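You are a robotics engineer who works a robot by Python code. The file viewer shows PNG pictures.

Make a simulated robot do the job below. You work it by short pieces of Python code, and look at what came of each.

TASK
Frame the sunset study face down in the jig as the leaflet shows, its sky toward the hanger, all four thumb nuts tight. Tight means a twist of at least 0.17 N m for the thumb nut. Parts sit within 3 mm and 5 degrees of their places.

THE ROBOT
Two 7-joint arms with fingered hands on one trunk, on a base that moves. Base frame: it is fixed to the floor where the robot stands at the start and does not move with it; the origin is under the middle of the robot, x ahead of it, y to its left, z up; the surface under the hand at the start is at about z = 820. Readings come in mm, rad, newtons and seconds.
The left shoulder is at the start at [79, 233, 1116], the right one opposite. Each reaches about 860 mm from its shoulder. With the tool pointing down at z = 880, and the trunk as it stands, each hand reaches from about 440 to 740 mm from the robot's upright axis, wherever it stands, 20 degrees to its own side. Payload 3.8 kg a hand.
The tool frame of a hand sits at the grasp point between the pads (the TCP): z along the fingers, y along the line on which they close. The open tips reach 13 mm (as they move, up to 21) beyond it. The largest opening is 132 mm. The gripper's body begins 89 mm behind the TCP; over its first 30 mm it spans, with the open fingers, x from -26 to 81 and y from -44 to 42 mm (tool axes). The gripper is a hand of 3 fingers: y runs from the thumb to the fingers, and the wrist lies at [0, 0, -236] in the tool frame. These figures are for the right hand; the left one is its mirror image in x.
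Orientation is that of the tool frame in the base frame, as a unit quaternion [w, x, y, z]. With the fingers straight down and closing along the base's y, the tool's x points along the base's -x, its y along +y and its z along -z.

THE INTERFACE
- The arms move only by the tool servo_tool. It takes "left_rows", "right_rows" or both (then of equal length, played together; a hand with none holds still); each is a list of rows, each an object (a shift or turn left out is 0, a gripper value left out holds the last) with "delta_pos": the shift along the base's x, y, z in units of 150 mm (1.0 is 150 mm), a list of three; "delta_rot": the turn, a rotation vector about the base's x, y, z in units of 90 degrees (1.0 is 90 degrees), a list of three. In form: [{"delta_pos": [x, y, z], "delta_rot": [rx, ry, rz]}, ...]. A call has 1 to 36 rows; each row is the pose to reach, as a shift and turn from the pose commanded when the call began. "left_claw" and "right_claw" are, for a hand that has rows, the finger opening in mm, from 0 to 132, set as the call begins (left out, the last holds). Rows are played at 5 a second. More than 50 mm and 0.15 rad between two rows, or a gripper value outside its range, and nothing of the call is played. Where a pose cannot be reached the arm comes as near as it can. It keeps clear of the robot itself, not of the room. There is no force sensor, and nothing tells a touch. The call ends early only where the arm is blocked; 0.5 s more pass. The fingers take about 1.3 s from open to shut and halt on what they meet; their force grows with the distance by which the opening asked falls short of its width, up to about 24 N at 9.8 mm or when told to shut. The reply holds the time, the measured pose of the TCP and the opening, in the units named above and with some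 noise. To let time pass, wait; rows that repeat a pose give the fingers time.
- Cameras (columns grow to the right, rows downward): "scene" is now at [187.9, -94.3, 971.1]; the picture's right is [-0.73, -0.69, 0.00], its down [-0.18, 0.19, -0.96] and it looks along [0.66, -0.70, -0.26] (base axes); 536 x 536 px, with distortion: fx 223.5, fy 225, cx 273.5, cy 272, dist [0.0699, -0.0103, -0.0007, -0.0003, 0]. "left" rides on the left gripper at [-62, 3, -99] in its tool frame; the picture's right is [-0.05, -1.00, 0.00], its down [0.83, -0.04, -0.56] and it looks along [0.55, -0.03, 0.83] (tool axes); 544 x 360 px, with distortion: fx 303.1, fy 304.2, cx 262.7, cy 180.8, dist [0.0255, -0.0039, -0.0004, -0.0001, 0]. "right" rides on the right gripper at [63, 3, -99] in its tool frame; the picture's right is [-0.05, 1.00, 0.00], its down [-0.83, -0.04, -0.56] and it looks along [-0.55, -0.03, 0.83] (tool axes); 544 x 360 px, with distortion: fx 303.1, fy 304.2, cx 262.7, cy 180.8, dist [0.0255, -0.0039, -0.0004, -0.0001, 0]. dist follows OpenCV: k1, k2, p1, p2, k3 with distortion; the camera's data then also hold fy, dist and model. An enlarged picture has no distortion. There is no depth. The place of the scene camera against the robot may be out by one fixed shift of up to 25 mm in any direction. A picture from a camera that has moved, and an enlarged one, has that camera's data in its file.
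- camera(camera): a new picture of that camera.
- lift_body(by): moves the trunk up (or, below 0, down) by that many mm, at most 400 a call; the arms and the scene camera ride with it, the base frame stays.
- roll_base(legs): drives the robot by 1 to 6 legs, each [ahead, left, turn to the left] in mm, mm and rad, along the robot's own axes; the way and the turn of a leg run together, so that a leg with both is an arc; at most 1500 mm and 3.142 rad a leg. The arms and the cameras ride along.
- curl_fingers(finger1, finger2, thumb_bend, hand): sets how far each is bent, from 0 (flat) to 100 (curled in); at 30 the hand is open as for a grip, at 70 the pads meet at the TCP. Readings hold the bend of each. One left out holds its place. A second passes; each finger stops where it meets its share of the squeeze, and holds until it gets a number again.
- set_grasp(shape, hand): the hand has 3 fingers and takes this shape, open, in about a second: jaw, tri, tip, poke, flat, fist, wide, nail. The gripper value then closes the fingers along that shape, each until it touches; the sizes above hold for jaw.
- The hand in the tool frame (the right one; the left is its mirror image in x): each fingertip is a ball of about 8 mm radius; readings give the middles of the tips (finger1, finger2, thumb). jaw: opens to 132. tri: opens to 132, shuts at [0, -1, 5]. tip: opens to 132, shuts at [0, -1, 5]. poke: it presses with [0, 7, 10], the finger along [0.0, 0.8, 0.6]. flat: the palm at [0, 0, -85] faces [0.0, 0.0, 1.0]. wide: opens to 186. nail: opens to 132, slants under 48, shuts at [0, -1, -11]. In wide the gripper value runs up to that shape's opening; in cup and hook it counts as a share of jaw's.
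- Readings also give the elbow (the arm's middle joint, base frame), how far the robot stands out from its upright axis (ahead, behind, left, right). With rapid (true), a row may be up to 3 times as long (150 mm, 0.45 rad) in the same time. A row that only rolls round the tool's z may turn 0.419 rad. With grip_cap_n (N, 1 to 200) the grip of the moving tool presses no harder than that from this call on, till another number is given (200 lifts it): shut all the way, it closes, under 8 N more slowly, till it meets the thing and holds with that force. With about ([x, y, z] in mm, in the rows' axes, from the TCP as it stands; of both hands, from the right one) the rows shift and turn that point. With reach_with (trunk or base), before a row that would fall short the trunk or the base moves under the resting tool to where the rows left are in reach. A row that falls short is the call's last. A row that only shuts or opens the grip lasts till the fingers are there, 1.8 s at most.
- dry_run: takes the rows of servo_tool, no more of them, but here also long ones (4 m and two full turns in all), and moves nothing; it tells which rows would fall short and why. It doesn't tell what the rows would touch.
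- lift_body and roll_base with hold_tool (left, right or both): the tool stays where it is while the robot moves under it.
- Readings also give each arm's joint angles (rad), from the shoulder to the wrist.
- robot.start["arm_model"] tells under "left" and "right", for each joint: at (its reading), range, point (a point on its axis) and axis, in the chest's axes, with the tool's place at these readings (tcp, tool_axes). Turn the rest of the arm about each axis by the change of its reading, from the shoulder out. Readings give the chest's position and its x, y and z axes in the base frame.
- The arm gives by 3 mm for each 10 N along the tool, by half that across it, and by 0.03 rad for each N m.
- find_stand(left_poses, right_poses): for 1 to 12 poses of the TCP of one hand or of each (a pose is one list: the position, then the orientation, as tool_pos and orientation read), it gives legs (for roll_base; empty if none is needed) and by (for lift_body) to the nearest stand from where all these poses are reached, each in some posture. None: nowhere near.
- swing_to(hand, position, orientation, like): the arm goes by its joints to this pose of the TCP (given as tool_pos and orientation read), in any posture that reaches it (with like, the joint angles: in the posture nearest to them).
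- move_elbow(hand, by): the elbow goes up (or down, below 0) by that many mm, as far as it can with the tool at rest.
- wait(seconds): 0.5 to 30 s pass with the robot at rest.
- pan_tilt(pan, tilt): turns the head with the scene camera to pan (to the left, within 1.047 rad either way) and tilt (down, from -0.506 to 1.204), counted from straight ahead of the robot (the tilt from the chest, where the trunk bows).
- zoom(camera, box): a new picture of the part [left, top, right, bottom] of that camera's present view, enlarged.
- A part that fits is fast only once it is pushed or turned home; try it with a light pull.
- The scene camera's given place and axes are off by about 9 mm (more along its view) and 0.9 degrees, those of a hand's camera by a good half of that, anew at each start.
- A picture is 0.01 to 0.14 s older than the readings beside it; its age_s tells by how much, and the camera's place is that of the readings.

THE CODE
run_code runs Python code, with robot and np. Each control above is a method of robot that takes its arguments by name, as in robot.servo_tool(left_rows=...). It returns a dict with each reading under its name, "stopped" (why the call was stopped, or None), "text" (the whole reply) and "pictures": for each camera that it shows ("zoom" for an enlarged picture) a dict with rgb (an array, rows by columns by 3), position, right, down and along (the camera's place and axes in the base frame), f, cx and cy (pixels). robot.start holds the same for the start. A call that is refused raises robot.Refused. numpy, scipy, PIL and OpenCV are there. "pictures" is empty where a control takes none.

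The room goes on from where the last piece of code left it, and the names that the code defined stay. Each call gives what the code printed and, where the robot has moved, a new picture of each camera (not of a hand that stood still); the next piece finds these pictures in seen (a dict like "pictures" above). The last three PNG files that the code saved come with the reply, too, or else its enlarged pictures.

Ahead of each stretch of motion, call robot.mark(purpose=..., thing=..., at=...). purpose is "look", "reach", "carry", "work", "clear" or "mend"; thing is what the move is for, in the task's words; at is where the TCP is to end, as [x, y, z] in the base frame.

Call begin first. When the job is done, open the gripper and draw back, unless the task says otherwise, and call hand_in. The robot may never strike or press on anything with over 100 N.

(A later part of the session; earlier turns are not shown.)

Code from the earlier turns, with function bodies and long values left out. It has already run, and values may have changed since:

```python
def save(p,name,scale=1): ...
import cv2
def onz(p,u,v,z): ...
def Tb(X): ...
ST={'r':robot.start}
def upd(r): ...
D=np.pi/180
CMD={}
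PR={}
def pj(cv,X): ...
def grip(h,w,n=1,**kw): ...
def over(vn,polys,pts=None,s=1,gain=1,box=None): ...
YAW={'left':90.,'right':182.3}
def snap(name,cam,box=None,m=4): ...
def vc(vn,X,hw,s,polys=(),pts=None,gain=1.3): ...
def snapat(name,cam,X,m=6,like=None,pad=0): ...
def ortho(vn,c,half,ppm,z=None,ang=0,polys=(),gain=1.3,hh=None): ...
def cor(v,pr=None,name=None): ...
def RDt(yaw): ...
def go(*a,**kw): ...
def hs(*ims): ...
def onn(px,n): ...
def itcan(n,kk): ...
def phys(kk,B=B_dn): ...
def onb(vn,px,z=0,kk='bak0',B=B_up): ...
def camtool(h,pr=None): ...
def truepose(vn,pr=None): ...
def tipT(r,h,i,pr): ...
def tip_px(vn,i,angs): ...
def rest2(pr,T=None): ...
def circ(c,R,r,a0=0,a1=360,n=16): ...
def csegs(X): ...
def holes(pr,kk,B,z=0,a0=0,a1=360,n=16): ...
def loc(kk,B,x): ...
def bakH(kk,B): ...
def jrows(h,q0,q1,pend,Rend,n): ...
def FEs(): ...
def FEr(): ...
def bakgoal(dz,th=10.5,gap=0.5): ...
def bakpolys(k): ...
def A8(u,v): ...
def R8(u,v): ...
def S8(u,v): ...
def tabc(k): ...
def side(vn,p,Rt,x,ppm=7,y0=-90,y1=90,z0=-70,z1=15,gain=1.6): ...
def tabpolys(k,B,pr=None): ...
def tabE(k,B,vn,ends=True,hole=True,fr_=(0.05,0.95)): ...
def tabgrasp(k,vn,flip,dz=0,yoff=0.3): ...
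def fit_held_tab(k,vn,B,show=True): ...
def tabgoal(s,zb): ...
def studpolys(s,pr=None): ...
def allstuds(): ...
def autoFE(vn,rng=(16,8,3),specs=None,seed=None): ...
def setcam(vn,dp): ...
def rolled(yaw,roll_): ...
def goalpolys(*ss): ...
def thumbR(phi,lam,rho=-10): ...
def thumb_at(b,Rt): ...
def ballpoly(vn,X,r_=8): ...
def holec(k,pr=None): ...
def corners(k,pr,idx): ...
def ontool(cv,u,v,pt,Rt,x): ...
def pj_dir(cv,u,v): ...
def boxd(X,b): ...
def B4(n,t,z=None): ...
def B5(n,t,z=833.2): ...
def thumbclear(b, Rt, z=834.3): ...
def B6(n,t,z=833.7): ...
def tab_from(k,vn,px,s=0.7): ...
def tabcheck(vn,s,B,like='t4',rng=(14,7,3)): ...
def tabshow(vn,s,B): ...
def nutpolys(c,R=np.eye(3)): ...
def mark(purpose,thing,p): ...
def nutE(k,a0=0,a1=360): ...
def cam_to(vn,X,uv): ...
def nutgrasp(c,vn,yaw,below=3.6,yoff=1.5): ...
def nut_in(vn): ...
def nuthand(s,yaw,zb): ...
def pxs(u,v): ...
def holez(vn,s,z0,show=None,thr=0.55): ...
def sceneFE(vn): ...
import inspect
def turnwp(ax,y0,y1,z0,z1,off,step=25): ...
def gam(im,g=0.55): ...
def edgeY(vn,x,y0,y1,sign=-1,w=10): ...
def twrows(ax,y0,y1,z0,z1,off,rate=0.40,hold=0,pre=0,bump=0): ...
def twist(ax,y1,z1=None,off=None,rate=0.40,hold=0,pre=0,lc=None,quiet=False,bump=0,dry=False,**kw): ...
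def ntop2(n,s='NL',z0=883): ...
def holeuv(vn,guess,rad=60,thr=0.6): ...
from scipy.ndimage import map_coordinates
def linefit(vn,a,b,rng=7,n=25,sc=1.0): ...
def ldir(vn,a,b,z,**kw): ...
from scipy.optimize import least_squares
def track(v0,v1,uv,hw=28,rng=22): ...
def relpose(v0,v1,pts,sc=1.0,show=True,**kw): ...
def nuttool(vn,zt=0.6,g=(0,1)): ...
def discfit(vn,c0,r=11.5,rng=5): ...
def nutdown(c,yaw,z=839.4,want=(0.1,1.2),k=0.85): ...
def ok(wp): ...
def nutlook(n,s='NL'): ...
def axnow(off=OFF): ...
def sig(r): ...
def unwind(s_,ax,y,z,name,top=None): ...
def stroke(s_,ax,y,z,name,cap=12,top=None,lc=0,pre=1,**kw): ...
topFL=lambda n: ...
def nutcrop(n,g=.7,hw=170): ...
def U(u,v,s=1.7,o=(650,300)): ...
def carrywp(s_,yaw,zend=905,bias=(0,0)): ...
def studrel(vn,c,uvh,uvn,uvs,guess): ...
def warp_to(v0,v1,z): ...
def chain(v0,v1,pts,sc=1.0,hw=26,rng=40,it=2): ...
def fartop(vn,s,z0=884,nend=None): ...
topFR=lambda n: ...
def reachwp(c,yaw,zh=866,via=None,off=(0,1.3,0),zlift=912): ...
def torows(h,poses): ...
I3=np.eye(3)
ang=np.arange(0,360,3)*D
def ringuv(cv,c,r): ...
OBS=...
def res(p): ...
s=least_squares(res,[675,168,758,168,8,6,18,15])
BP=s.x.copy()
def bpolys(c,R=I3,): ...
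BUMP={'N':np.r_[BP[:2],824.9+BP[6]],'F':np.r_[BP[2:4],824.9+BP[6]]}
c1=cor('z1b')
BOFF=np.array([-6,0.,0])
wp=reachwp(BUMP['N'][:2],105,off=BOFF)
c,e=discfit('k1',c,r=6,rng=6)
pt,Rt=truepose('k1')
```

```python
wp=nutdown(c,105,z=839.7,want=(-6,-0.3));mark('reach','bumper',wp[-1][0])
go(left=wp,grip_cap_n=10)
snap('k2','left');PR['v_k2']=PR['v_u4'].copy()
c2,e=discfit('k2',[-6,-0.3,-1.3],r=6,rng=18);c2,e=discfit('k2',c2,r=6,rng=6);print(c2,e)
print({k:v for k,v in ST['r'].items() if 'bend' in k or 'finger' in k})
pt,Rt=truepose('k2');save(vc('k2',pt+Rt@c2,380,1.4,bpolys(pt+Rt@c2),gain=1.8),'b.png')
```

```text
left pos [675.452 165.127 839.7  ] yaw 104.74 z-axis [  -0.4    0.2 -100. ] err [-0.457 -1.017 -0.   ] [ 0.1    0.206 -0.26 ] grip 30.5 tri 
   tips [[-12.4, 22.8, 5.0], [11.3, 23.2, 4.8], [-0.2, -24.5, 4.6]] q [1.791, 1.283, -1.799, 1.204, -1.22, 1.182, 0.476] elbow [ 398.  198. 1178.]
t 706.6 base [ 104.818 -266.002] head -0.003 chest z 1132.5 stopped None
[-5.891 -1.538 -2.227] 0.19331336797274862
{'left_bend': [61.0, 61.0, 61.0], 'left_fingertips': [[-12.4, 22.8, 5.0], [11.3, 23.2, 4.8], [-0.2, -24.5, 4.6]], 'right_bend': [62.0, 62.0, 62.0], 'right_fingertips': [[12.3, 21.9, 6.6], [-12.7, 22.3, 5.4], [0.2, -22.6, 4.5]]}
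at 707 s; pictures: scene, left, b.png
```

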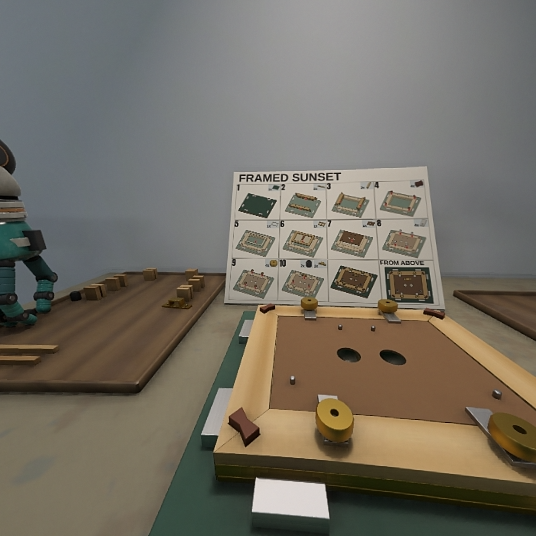

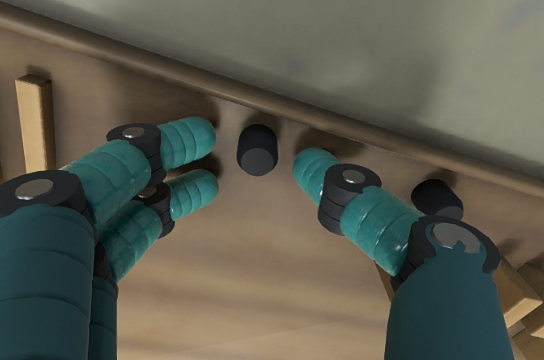

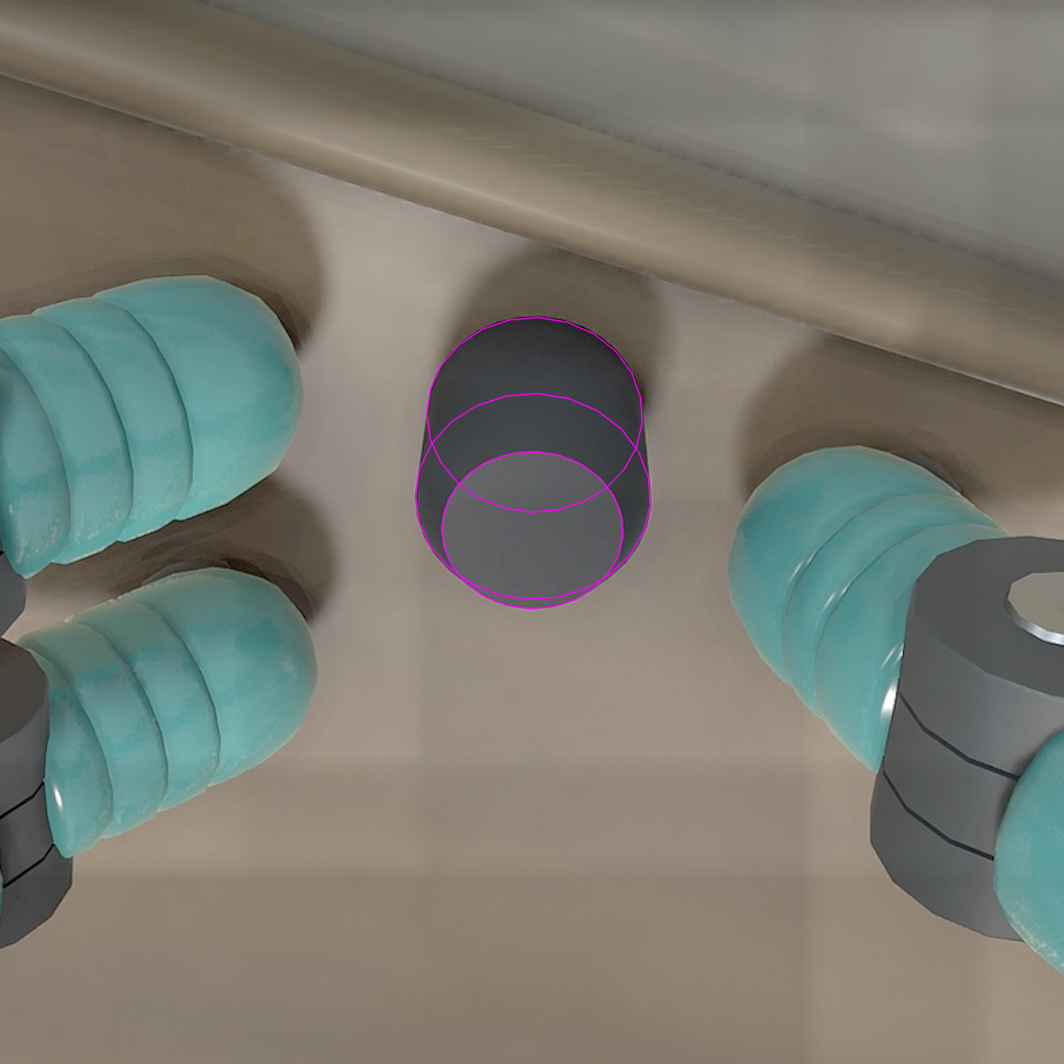

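```python
p=Tb(CMD['left'][0]);go(left=[(p+RDt(105)@[0,-0.9,-1.1],None,3)],quiet=True)
def curl(**kw):
    r=upd(robot.curl_fingers(hand='left',**kw));print(r['left_bend'],r['left_fingertips'],r['stopped']);return r
r=curl(finger1=70,thumb_bend=70);print(r['text'][:600])
snap('k3','left');PR['v_k3']=PR['v_u4'].copy()
c3,e=discfit('k3',[-6,-0.5,-1.3],r=6,rng=18);c3,e=discfit('k3',c3,r=6,rng=6);print(c3,e)
pt,Rt=truepose('k3');save(vc('k3',pt+Rt@c3,300,1.7,bpolys(pt+Rt@c3),gain=1.8),'b.png')
```

```text
[64.0, 61.0, 70.0] [[-12.0, 16.0, 8.5], [11.3, 23.2, 4.8], [-0.7, -10.0, 5.2]] None
t: 708.5
left_tool_pos: [687.0, -113.0, 841.5]
left_orientation: [0.0, -0.654, 0.757, 0.002]
left_grip_width: 13.7
left_shape: fingers
left_bend: [64.0, 61.0, 70.0]
left_fingertips: [[-12.0, 16.0, 8.5], [11.3, 23.2, 4.8], [-0.7, -10.0, 5.2]]
left_joint angles: [1.792, 1.281, -1.798, 1.197, -1.218, 1.189, 0.473]
left_elbow: [443.4, 28.5, 1181.0]
right_tool_pos: [289.1, -725.6, 999.6]
right_orientation: [0.0, -0.552, 0.834, -0.005]
right_grip_width: 26.4
right_shape: tip
right_bend: [62.0, 62.0, 62.0]
right_fingertips: [[12.3, 21.9, 6.6], [-12.7, 22.3, 5.4], [0.2, -22.6, 4.5]]
right_joint angles
[-6.8   -0.605 -3.699] 1.01992007833461
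at 708 s; pictures: scene, left, b.png
```

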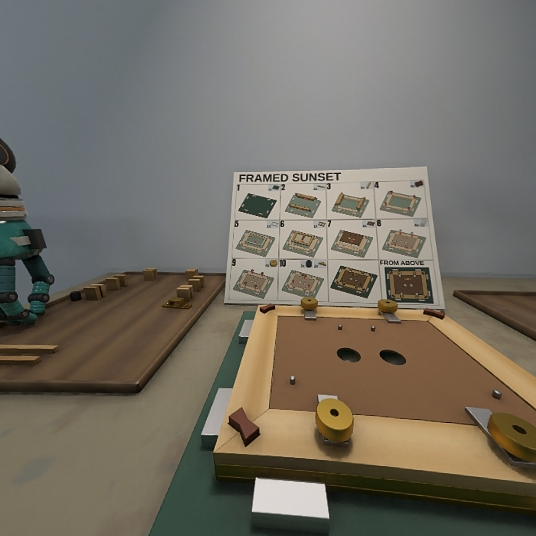

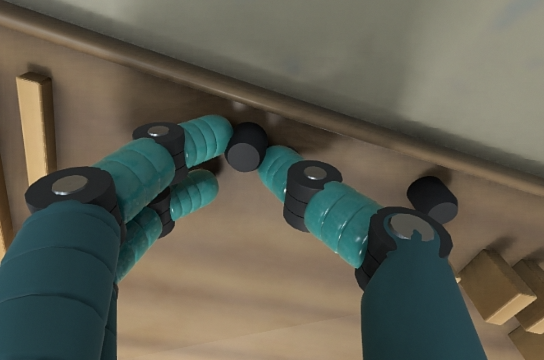

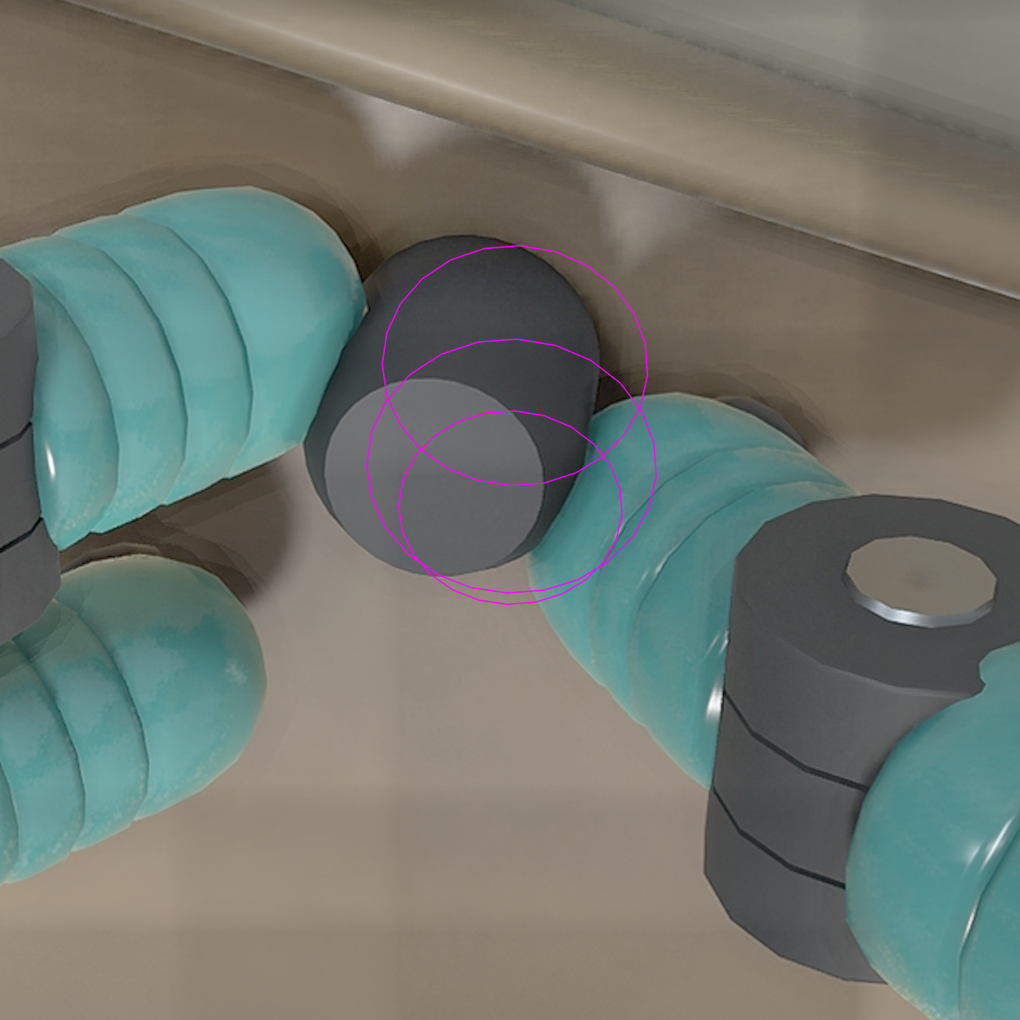

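```python
mark('mend','bumper',Tb(CMD['left'][0]))
r=curl(thumb_bend=65.5)
def bfit(vn,c0,rng=16):
    """pose of the bumper in the tool frame from its top face and outline"""
    c,e=discfit(vn,c0,r=6,rng=rng);c,e=discfit(vn,c,r=6,rng=5);return c,e
snap('k4','left');PR['v_k4']=PR['v_u4'].copy()
c4,e=bfit('k4',[-7,2.5,-1.3],22);print(c4,e)
pt,Rt=truepose('k4');save(vc('k4',pt+Rt@c4,300,1.7,bpolys(pt+Rt@c4),gain=1.8),'b.png')
```

```text
[64.0, 61.0, 65.0] [[-12.1, 15.8, 7.8], [11.3, 23.2, 4.8], [0.1, -19.1, 4.3]] None
[-8.531  0.605 -2.183] 0.5899451389664687
at 710 s; pictures: scene, left, b.png
```

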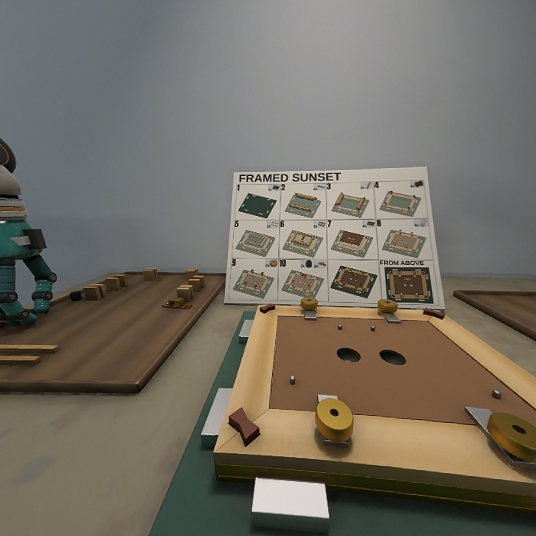

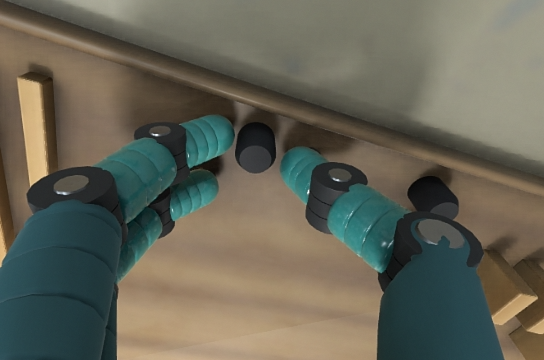

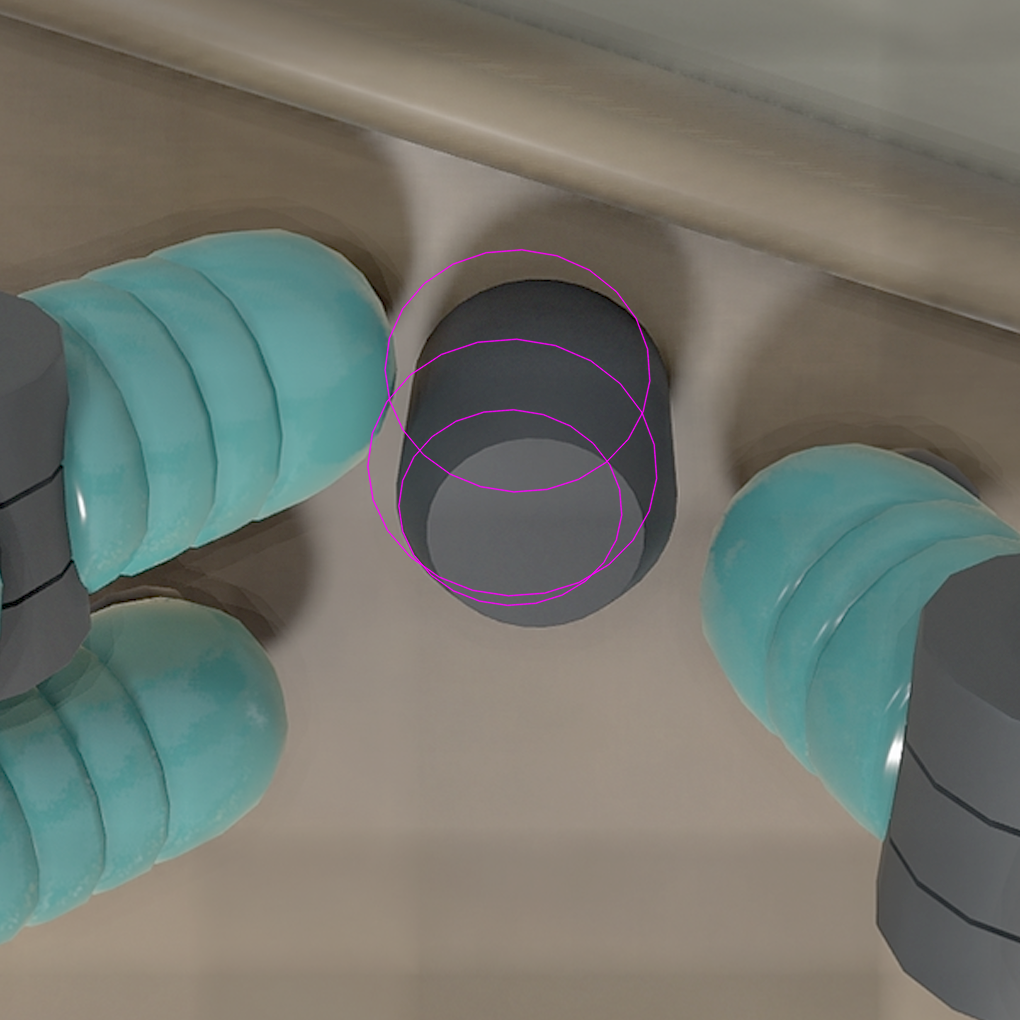

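```python
c4,e=bfit('k4',[-6.6,-0.8,-1.2],10);print(c4,e)
r=grip('left',24)
r=grip('left',0,grip_cap_n=8)
snap('k5','left');PR['v_k5']=PR['v_u4'].copy()
c5,e=bfit('k5',c4,14);print(c5,e)
pt,Rt=truepose('k5');save(vc('k5',pt+Rt@c5,300,1.7,bpolys(pt+Rt@c5),gain=1.8),'b.png')
```

```text
[-5.849 -0.797 -0.136] 0.151987488249631
left pos [677.592 164.952 841.1  ] yaw 104.74 z-axis [  -0.4    0.2 -100. ] err [ 0.814 -1.425  0.3  ] [ 0.1    0.206 -0.26 ] grip 24.7 tri 
   tips [[-12.6, 21.1, 5.0], [11.6, 20.2, 5.6], [0.4, -21.1, 3.4]] q [1.792, 1.279, -1.798, 1.199, -1.218, 1.187, 0.475] elbow [ 397.  200. 1181.]
t 710.1 base [ 104.818 -266.002] head -0.003 chest z 1132.4 stopped None
left pos [677.566 165.268 841.3  ] yaw 104.74 z-axis [  -0.4    0.2 -100. ] err [ 0.788 -1.11   0.5  ] [ 0.1    0.206 -0.26 ] grip 8.4 tri 
   tips [[-11.8, 16.2, 4.8], [12.0, 8.4, 4.9], [0.4, -13.1, 3.9]] q [1.792, 1.281, -1.798, 1.199, -1.218, 1.187, 0.475] elbow [ 397.  200. 1181.]
t 711.2 base [ 104.818 -266.002] head -0.003 chest z 1132.4 stopped None
[-6.268  1.072 -1.558] 0.2562604428243606
at 711 s; pictures: scene, left, b.png
```

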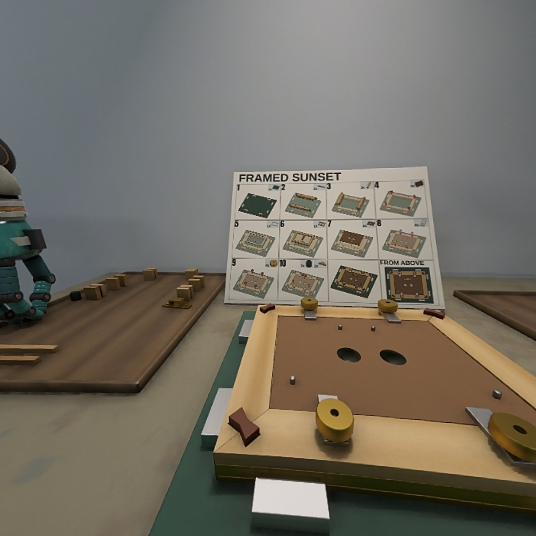

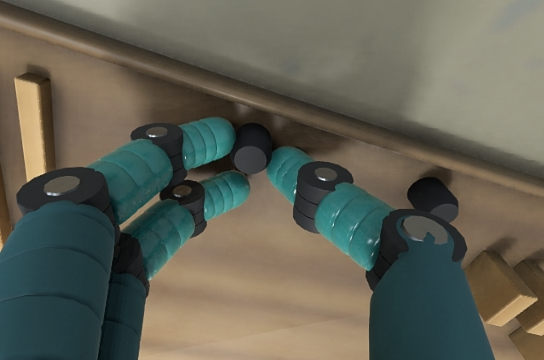

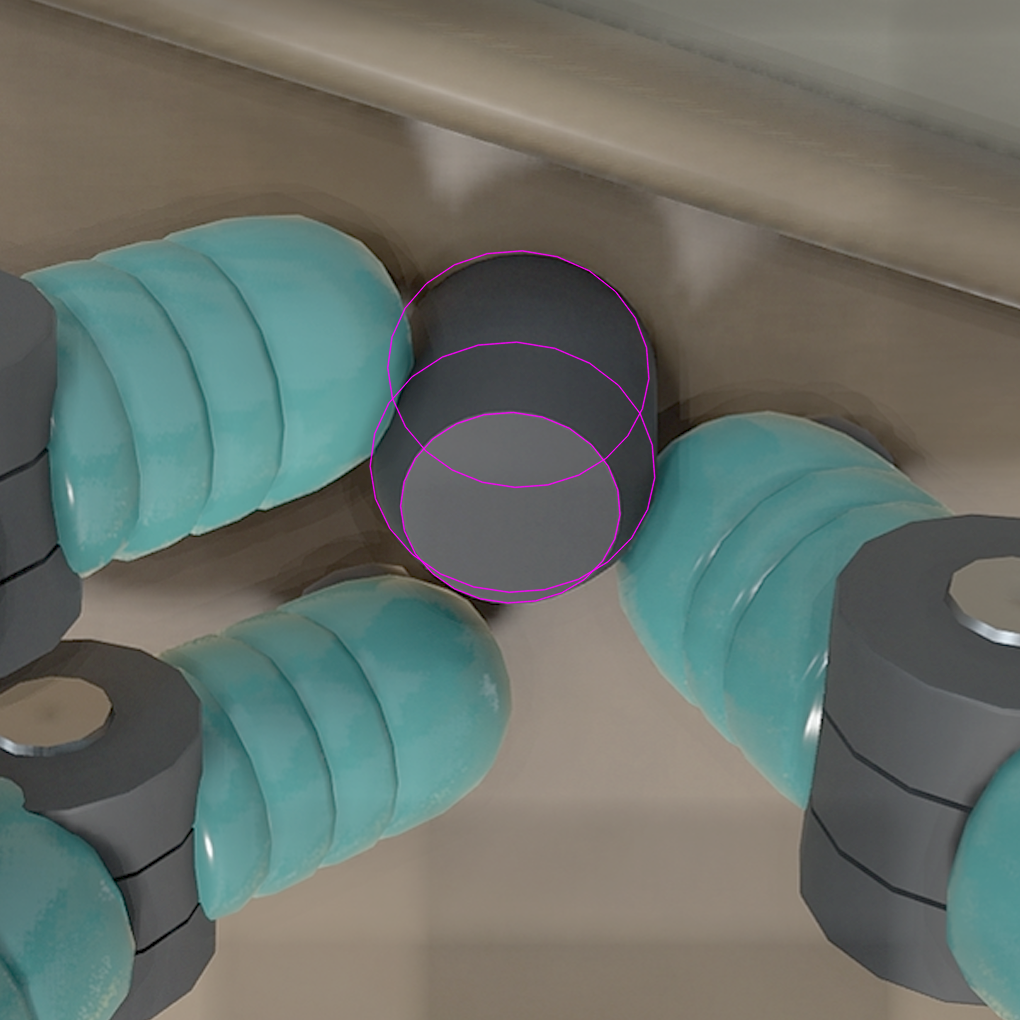

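```python
PIN={'L':np.array([505.4,-273.0]),'R':np.array([504.5,-437.])}
def carryto(xy,yaw,off,zend,via=None,zl=22):
    p=Tb(CMD['left'][0]);y0=YAW['left'];e=np.r_[np.array(xy)-(RDt(yaw)@off)[:2],zend]
    u=(e-p)*[1,1,0];u/=np.linalg.norm(u)
    w=[(p+[0,0,zl],y0,9),(np.r_[p[:2]+25*u[:2],903],y0+(yaw-y0)*.06,25)]
    if via is not None: w.append((np.r_[via,918],y0+(yaw-y0)*.5,40))
    return w+[(np.r_[e[:2]-30*u[:2],zend+8],yaw-(yaw-y0)*.06,40),(e,yaw,15)]
wp=carryto(PIN['L']+[0,1.0],22,np.array([-6.3,0.7,0]),912);print(ok(wp))
mark('carry','bumper',np.r_[wp[-1][0][:2],879]);go(left=wp)
def look(n,X):
    snap(n,'left');PR['v_'+n]=PR['v_u4'].copy()
    snapat(n+'s','scene',[X],m=6);PR['v_'+n+'s']=PR['v_u4s'].copy()
look('k6',np.r_[PIN['L'],888])
c6,e=bfit('k6',c5,12);print(c6,e);pt,Rt=truepose('k6')
save(over('k6',bpolys(pt+Rt@c6),None,s=0.68,gain=1.3),'a.png');save(gam(cor('k6s')['rgb'],.7),'b.png',1.7)
save(vc('k6',pt+Rt@c6+[0,0,-12],200,2.5,bpolys(pt+Rt@c6),gain=1.5),'c.png')
```

```text
True
left pos [ 498.967 -276.898  913.7  ] yaw 22.17 z-axis [   0.    -0.6 -100. ] err [-0.854 -1.889  1.7  ] [-0.361 -0.026  0.173] grip 4.3 tri 
   tips [[-12.2, 14.0, 4.5], [12.1, 2.8, 3.2], [0.0, -10.5, 4.4]] q [2.126, 0.698, -1.618, 1.911, -1.363, 1.251, 0.424] elbow [ 480.   12. 1236.]
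t 715.5 base [ 104.818 -266.002] head -0.003 chest z 1133.0 stopped None
[-6.173  1.664 -1.587] 0.24709012935650032
at 716 s; pictures: scene, left, a.png, b.png, c.png
```

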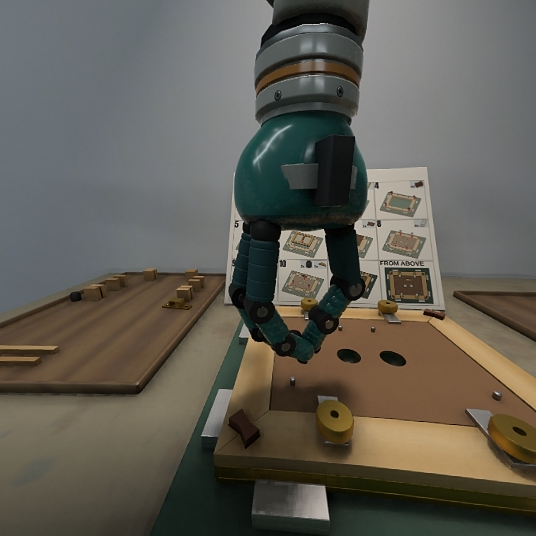

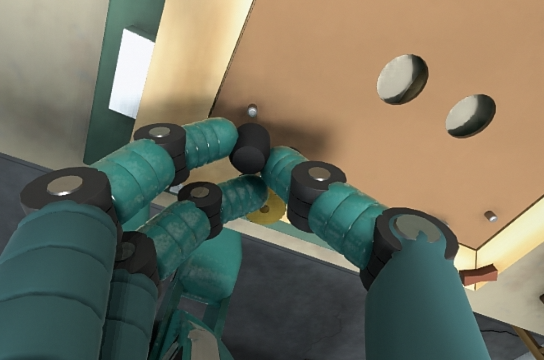

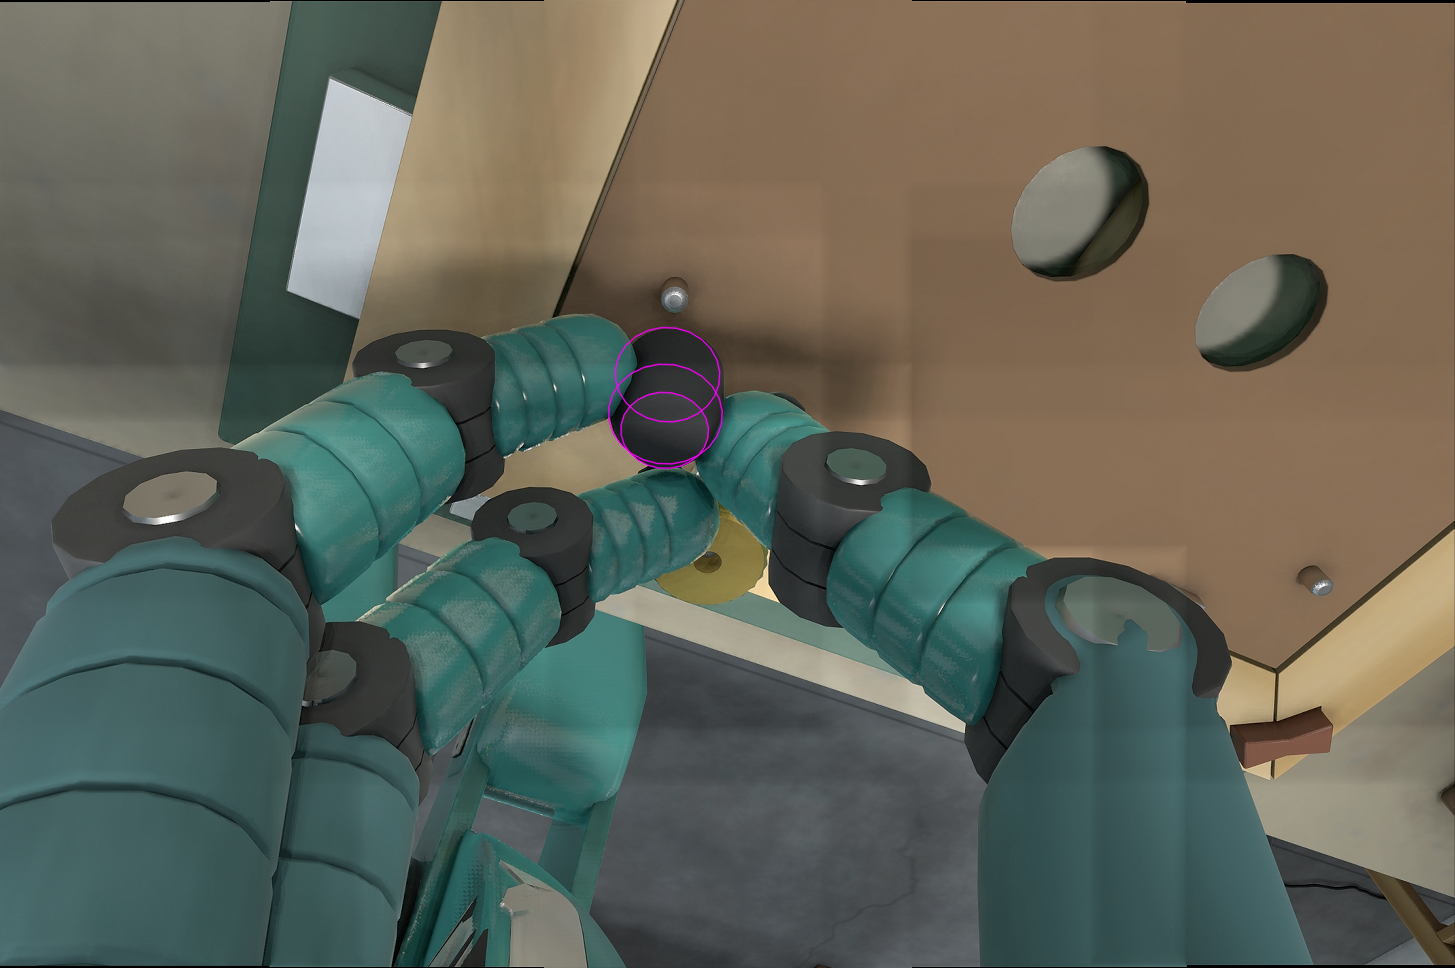

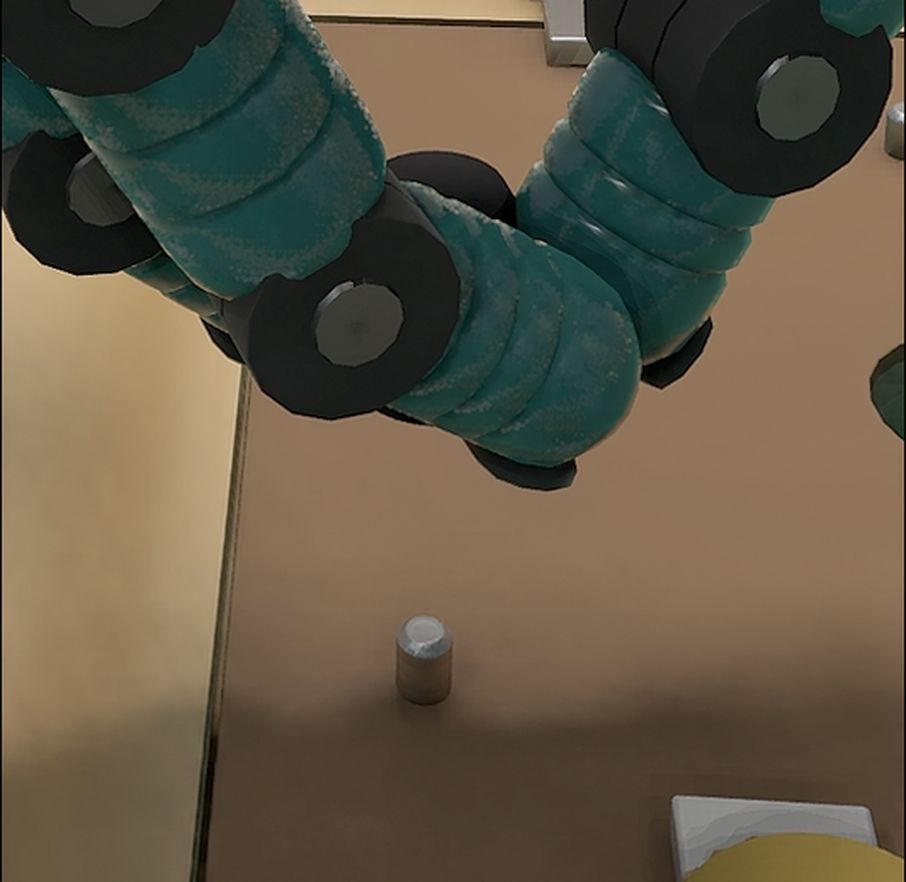

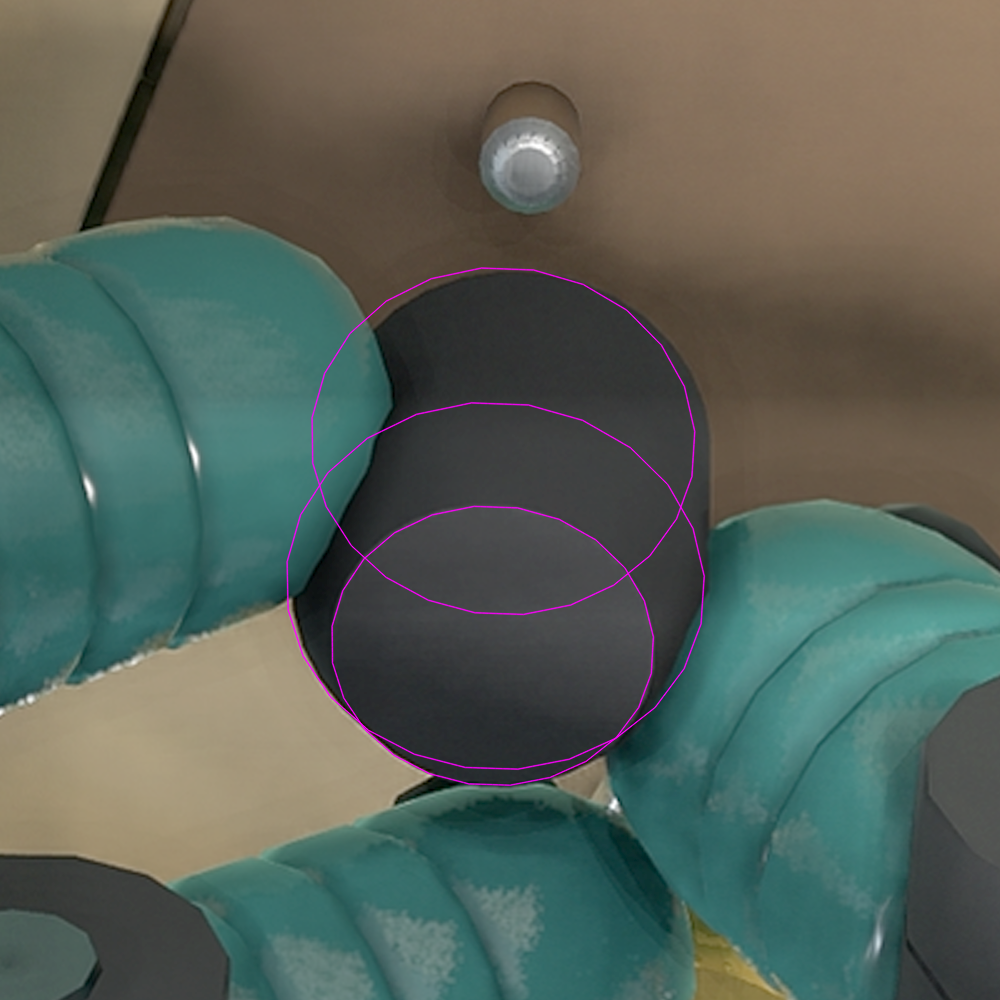

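```python
def basefit(vn,ctop,guess=(0,0),arc=(175,300),rng=8):
    """centre of the bumper's foot in the tool frame, from the visible arc of its outline"""
    cv=cor(vn);pt,Rt=truepose(vn);im=cv2.GaussianBlur(cv['rgb'].astype(np.float32),(0,0),0.9);a=np.arange(arc[0],arc[1],4)*D
    def ring(c,rr): return pj(cv,pt+(np.r_[c,ctop[2]+BP[6]]+rr*np.c_[np.cos(a),np.sin(a),0*a])@Rt.T)
    c=ctop[:2]+guess
    for rg in (rng,3):
        U_=ring(c,8);N_=ring(c,8.1)-U_;N_/=np.linalg.norm(N_,axis=1)[:,None];o=np.arange(-rg-1,rg+1.01,.25)
        P=U_[:,None]+o[None,:,None]*N_[:,None];G=map_coordinates(im[...,0],[P[...,1],P[...,0]],order=1)
        g=G[:,4:]-G[:,:-4];T=U_+o[2:-2][g.argmax(1)][:,None]*N_
        s=least_squares(lambda c:((ring(c,8)-T)*N_).sum(1),c,loss='cauchy',f_scale=0.4);c=s.x
    return np.r_[c,ctop[2]+BP[6]],np.median(np.abs(s.fun))
b6,e=basefit('k6',c6,(0,-0.6),arc=(145,265));print(b6,e,b6-c6)
cv=cor('k6');cs=cor('k6s');T0=pt+Rt@c6;B0=pt+Rt@b6
uvh=pj(cv,T0+[0,0,-12])[0]-200+np.array([530,170])/2.5;us=np.array([424.5,630])/1.7
def res(d):
    P=B0+d;u=ringuv(cs,T0,6)-pj(cs,P)[0]+us
    return np.r_[(pj(cv,P)[0]-uvh)/8,(u[:,1].min()-151/1.7)/6,(u[:,0].max()-511/1.7)/6*0.3]
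s=least_squares(res,[0,0,-27]);print(s.x,s.fun,'pin at',B0+s.x,'tcp',pt)
P6=B0+s.x;cam_to('k6s',P6,us);pol=[circ(P6,I3,1.5),circ(P6-[0,0,1.2],I3,2.5),circ(P6-[0,0,6.3],I3,2.5)]
save(hs(vc('k6s',T0,70,5,bpolys(T0)[:2],gain=2.5),vc('k6s',P6,40,5,pol,gain=1.5),vc('k6',P6,40,5,pol,gain=1.3)),'a.png')
print('right pin',onz(cv,1323/.68,585/.68,P6[2]),np.linalg.norm(onz(cv,1323/.68,585/.68,P6[2])-P6))
```

```text
[-6.006  1.191 15.214] 0.12441279287909171 [ 0.167 -0.473 16.801]
[  1.262   0.518 -28.129] [-0.025 -0.01   0.003 -0.08 ] pin at [ 502.831 -271.825  871.081] tcp [ 496.421 -275.6    914.437]
right pin [ 502.939 -434.363  871.081] 162.53731805601697
at 716 s; pictures: a.png
```

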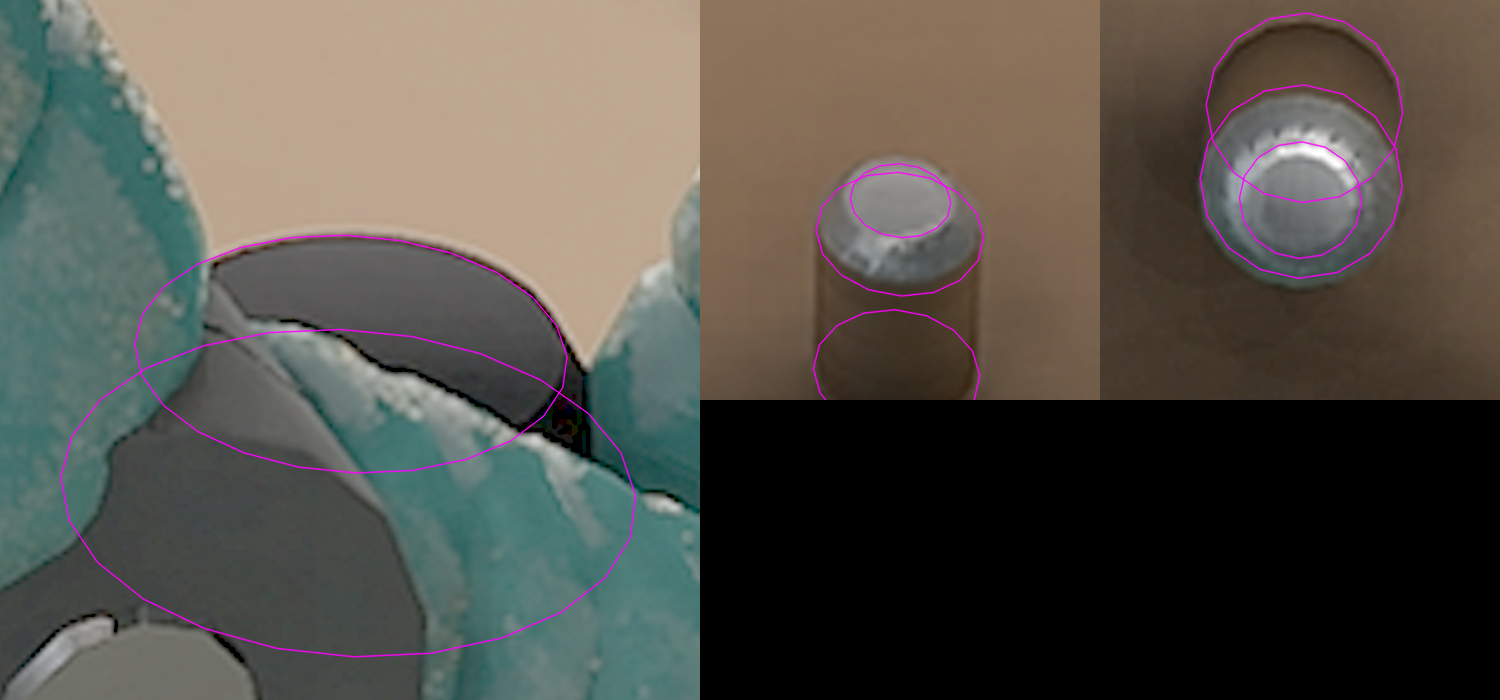

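```python
p=Tb(CMD['left'][0]);q=p+[0.8,0.3,-25.8]
go(left=[(q+[0,0,7],None,9),(q,None,6)])
look('k7',np.r_[PIN['L'],880])
c7,e=bfit('k7',c6,8);b7,e2=basefit('k7',c7,(0.1,-0.5),arc=(145,265));print(c7,b7,e,e2)
pts=[(330,77,846),(287,290,846),(220,435,828),(1012,222,863.6),(1100,148,863.6),(1060,279,863.6),(1198,350,863.6),(1290,255,863.6),(1323,585,869.9),(1277,671,863.9),(1333,735,870),(707,562,881.9)]
chain('k6','k7',pts,sc=0.68);p7,R7=truepose('k7');B7=p7+R7@b7;T7=p7+R7@c7;print('pin rel foot',P6-B7)
cam_to('k7s',P6,us+[cor('k7s')['cx']-cor('k6s')['cx'],cor('k7s')['cy']-cor('k6s')['cy']])
save(vc('k7s',T7+[0,0,-8],170,3,bpolys(T7)+pol,gain=2),'a.png')
```

```text
left pos [ 500.586 -274.577  887.6  ] yaw 22.17 z-axis [   0.1    0.3 -100. ] err [-0.035  0.132  1.4  ] [ 0.15  -0.062  0.173] grip 4.2 tri 
   tips [[-12.2, 14.0, 4.5], [12.3, 1.3, 2.7], [0.0, -10.5, 4.4]] q [2.087, 0.668, -1.648, 1.895, -1.414, 1.225, 0.435] elbow [ 484.    7. 1220.]
t 716.8 base [ 104.818 -266.002] head -0.003 chest z 1133.0 stopped None
[-6.302  1.81  -1.939] [-7.391  1.838 14.862] 0.4624716047527549 1.2424965889801358
chain 10 pts rms 1.35 [ 0.001  0.005  0.003  1.507  2.259 -0.647]
pin rel foot [-2.075 -0.667 -1.784]
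at 717 s; pictures: scene, left, a.png
```

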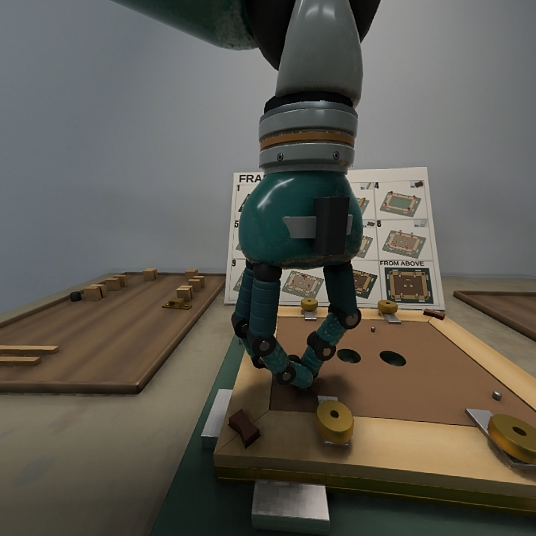

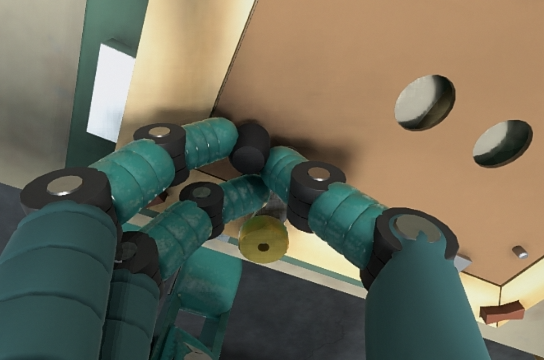

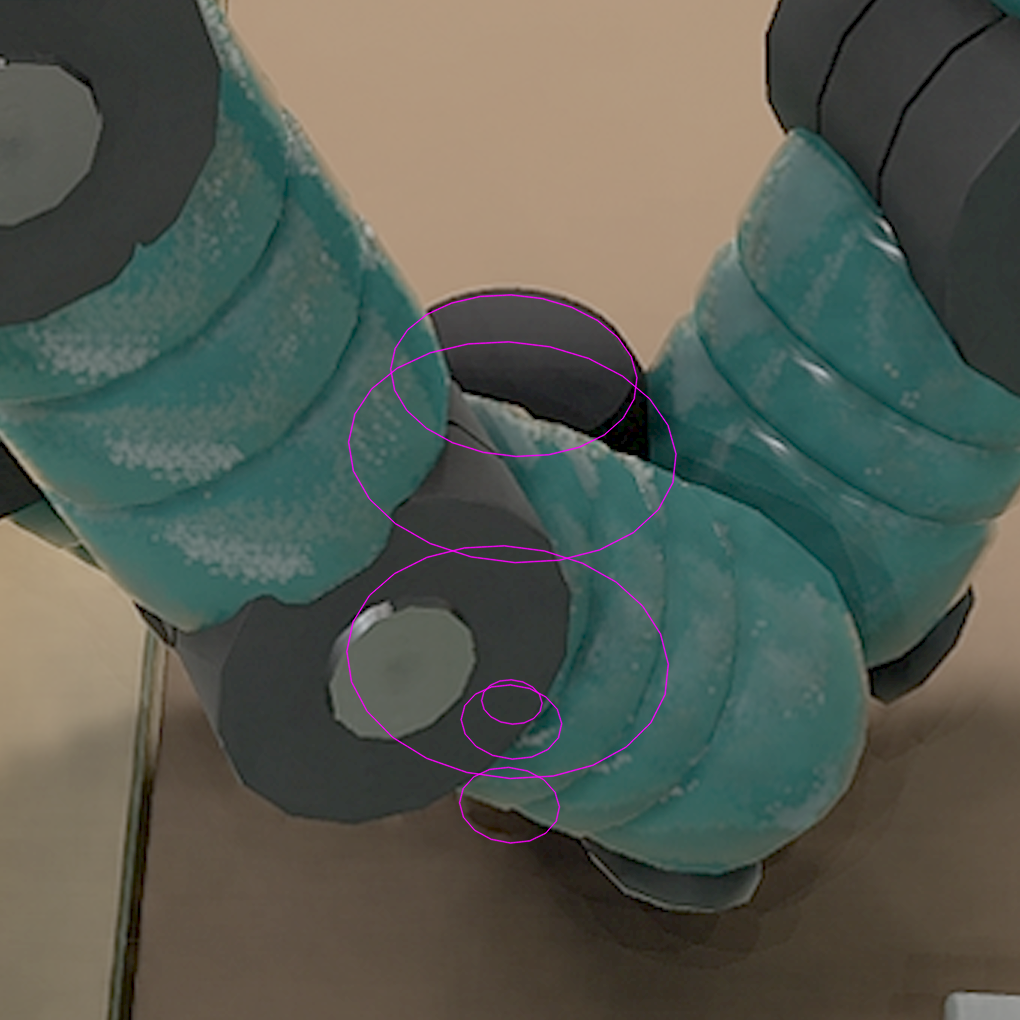

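```python
p=Tb(CMD['left'][0]);q=p+[-1.1,0.15,-1.0]
go(left=[(q,None,2)],quiet=True)
look('k8',np.r_[PIN['L'],880])
c8,e=bfit('k8',c6,6);print(c8,e)
save(gam(cor('k7')['rgb'],.7),'b.png',0.68)
pts7=[(285,108,846),(233,350,846),(173,455,828),(1392,680,869.9),(1338,763,863.9),(1395,825,870),(705,659,881.9),(1255,700,867.9),(1295,852,870)]
chain('k7','k8',pts7,sc=0.68);p8,R8=truepose('k8');B8=p8+R8@b6;T8=p8+R8@c6;print('pin rel foot',P6-B8,'before',P6-(p7+R7@b6))
cam_to('k8s',P6,us+[cor('k8s')['cx']-cor('k6s')['cx'],cor('k8s')['cy']-cor('k6s')['cy']])
save(vc('k8s',T8+[0,0,-8],170,3,bpolys(T8)+pol,gain=2),'a.png')
```

```text
[-6.278  1.815 -1.896] 0.405680855349497
chain 9 pts rms 0.18 [ 0.002  0.005  0.003  0.378  0.902 -0.372]
pin rel foot [0.023 0.5   0.179] before [-1.042  0.458 -1.428]
at 717 s; pictures: scene, b.png, a.png
```

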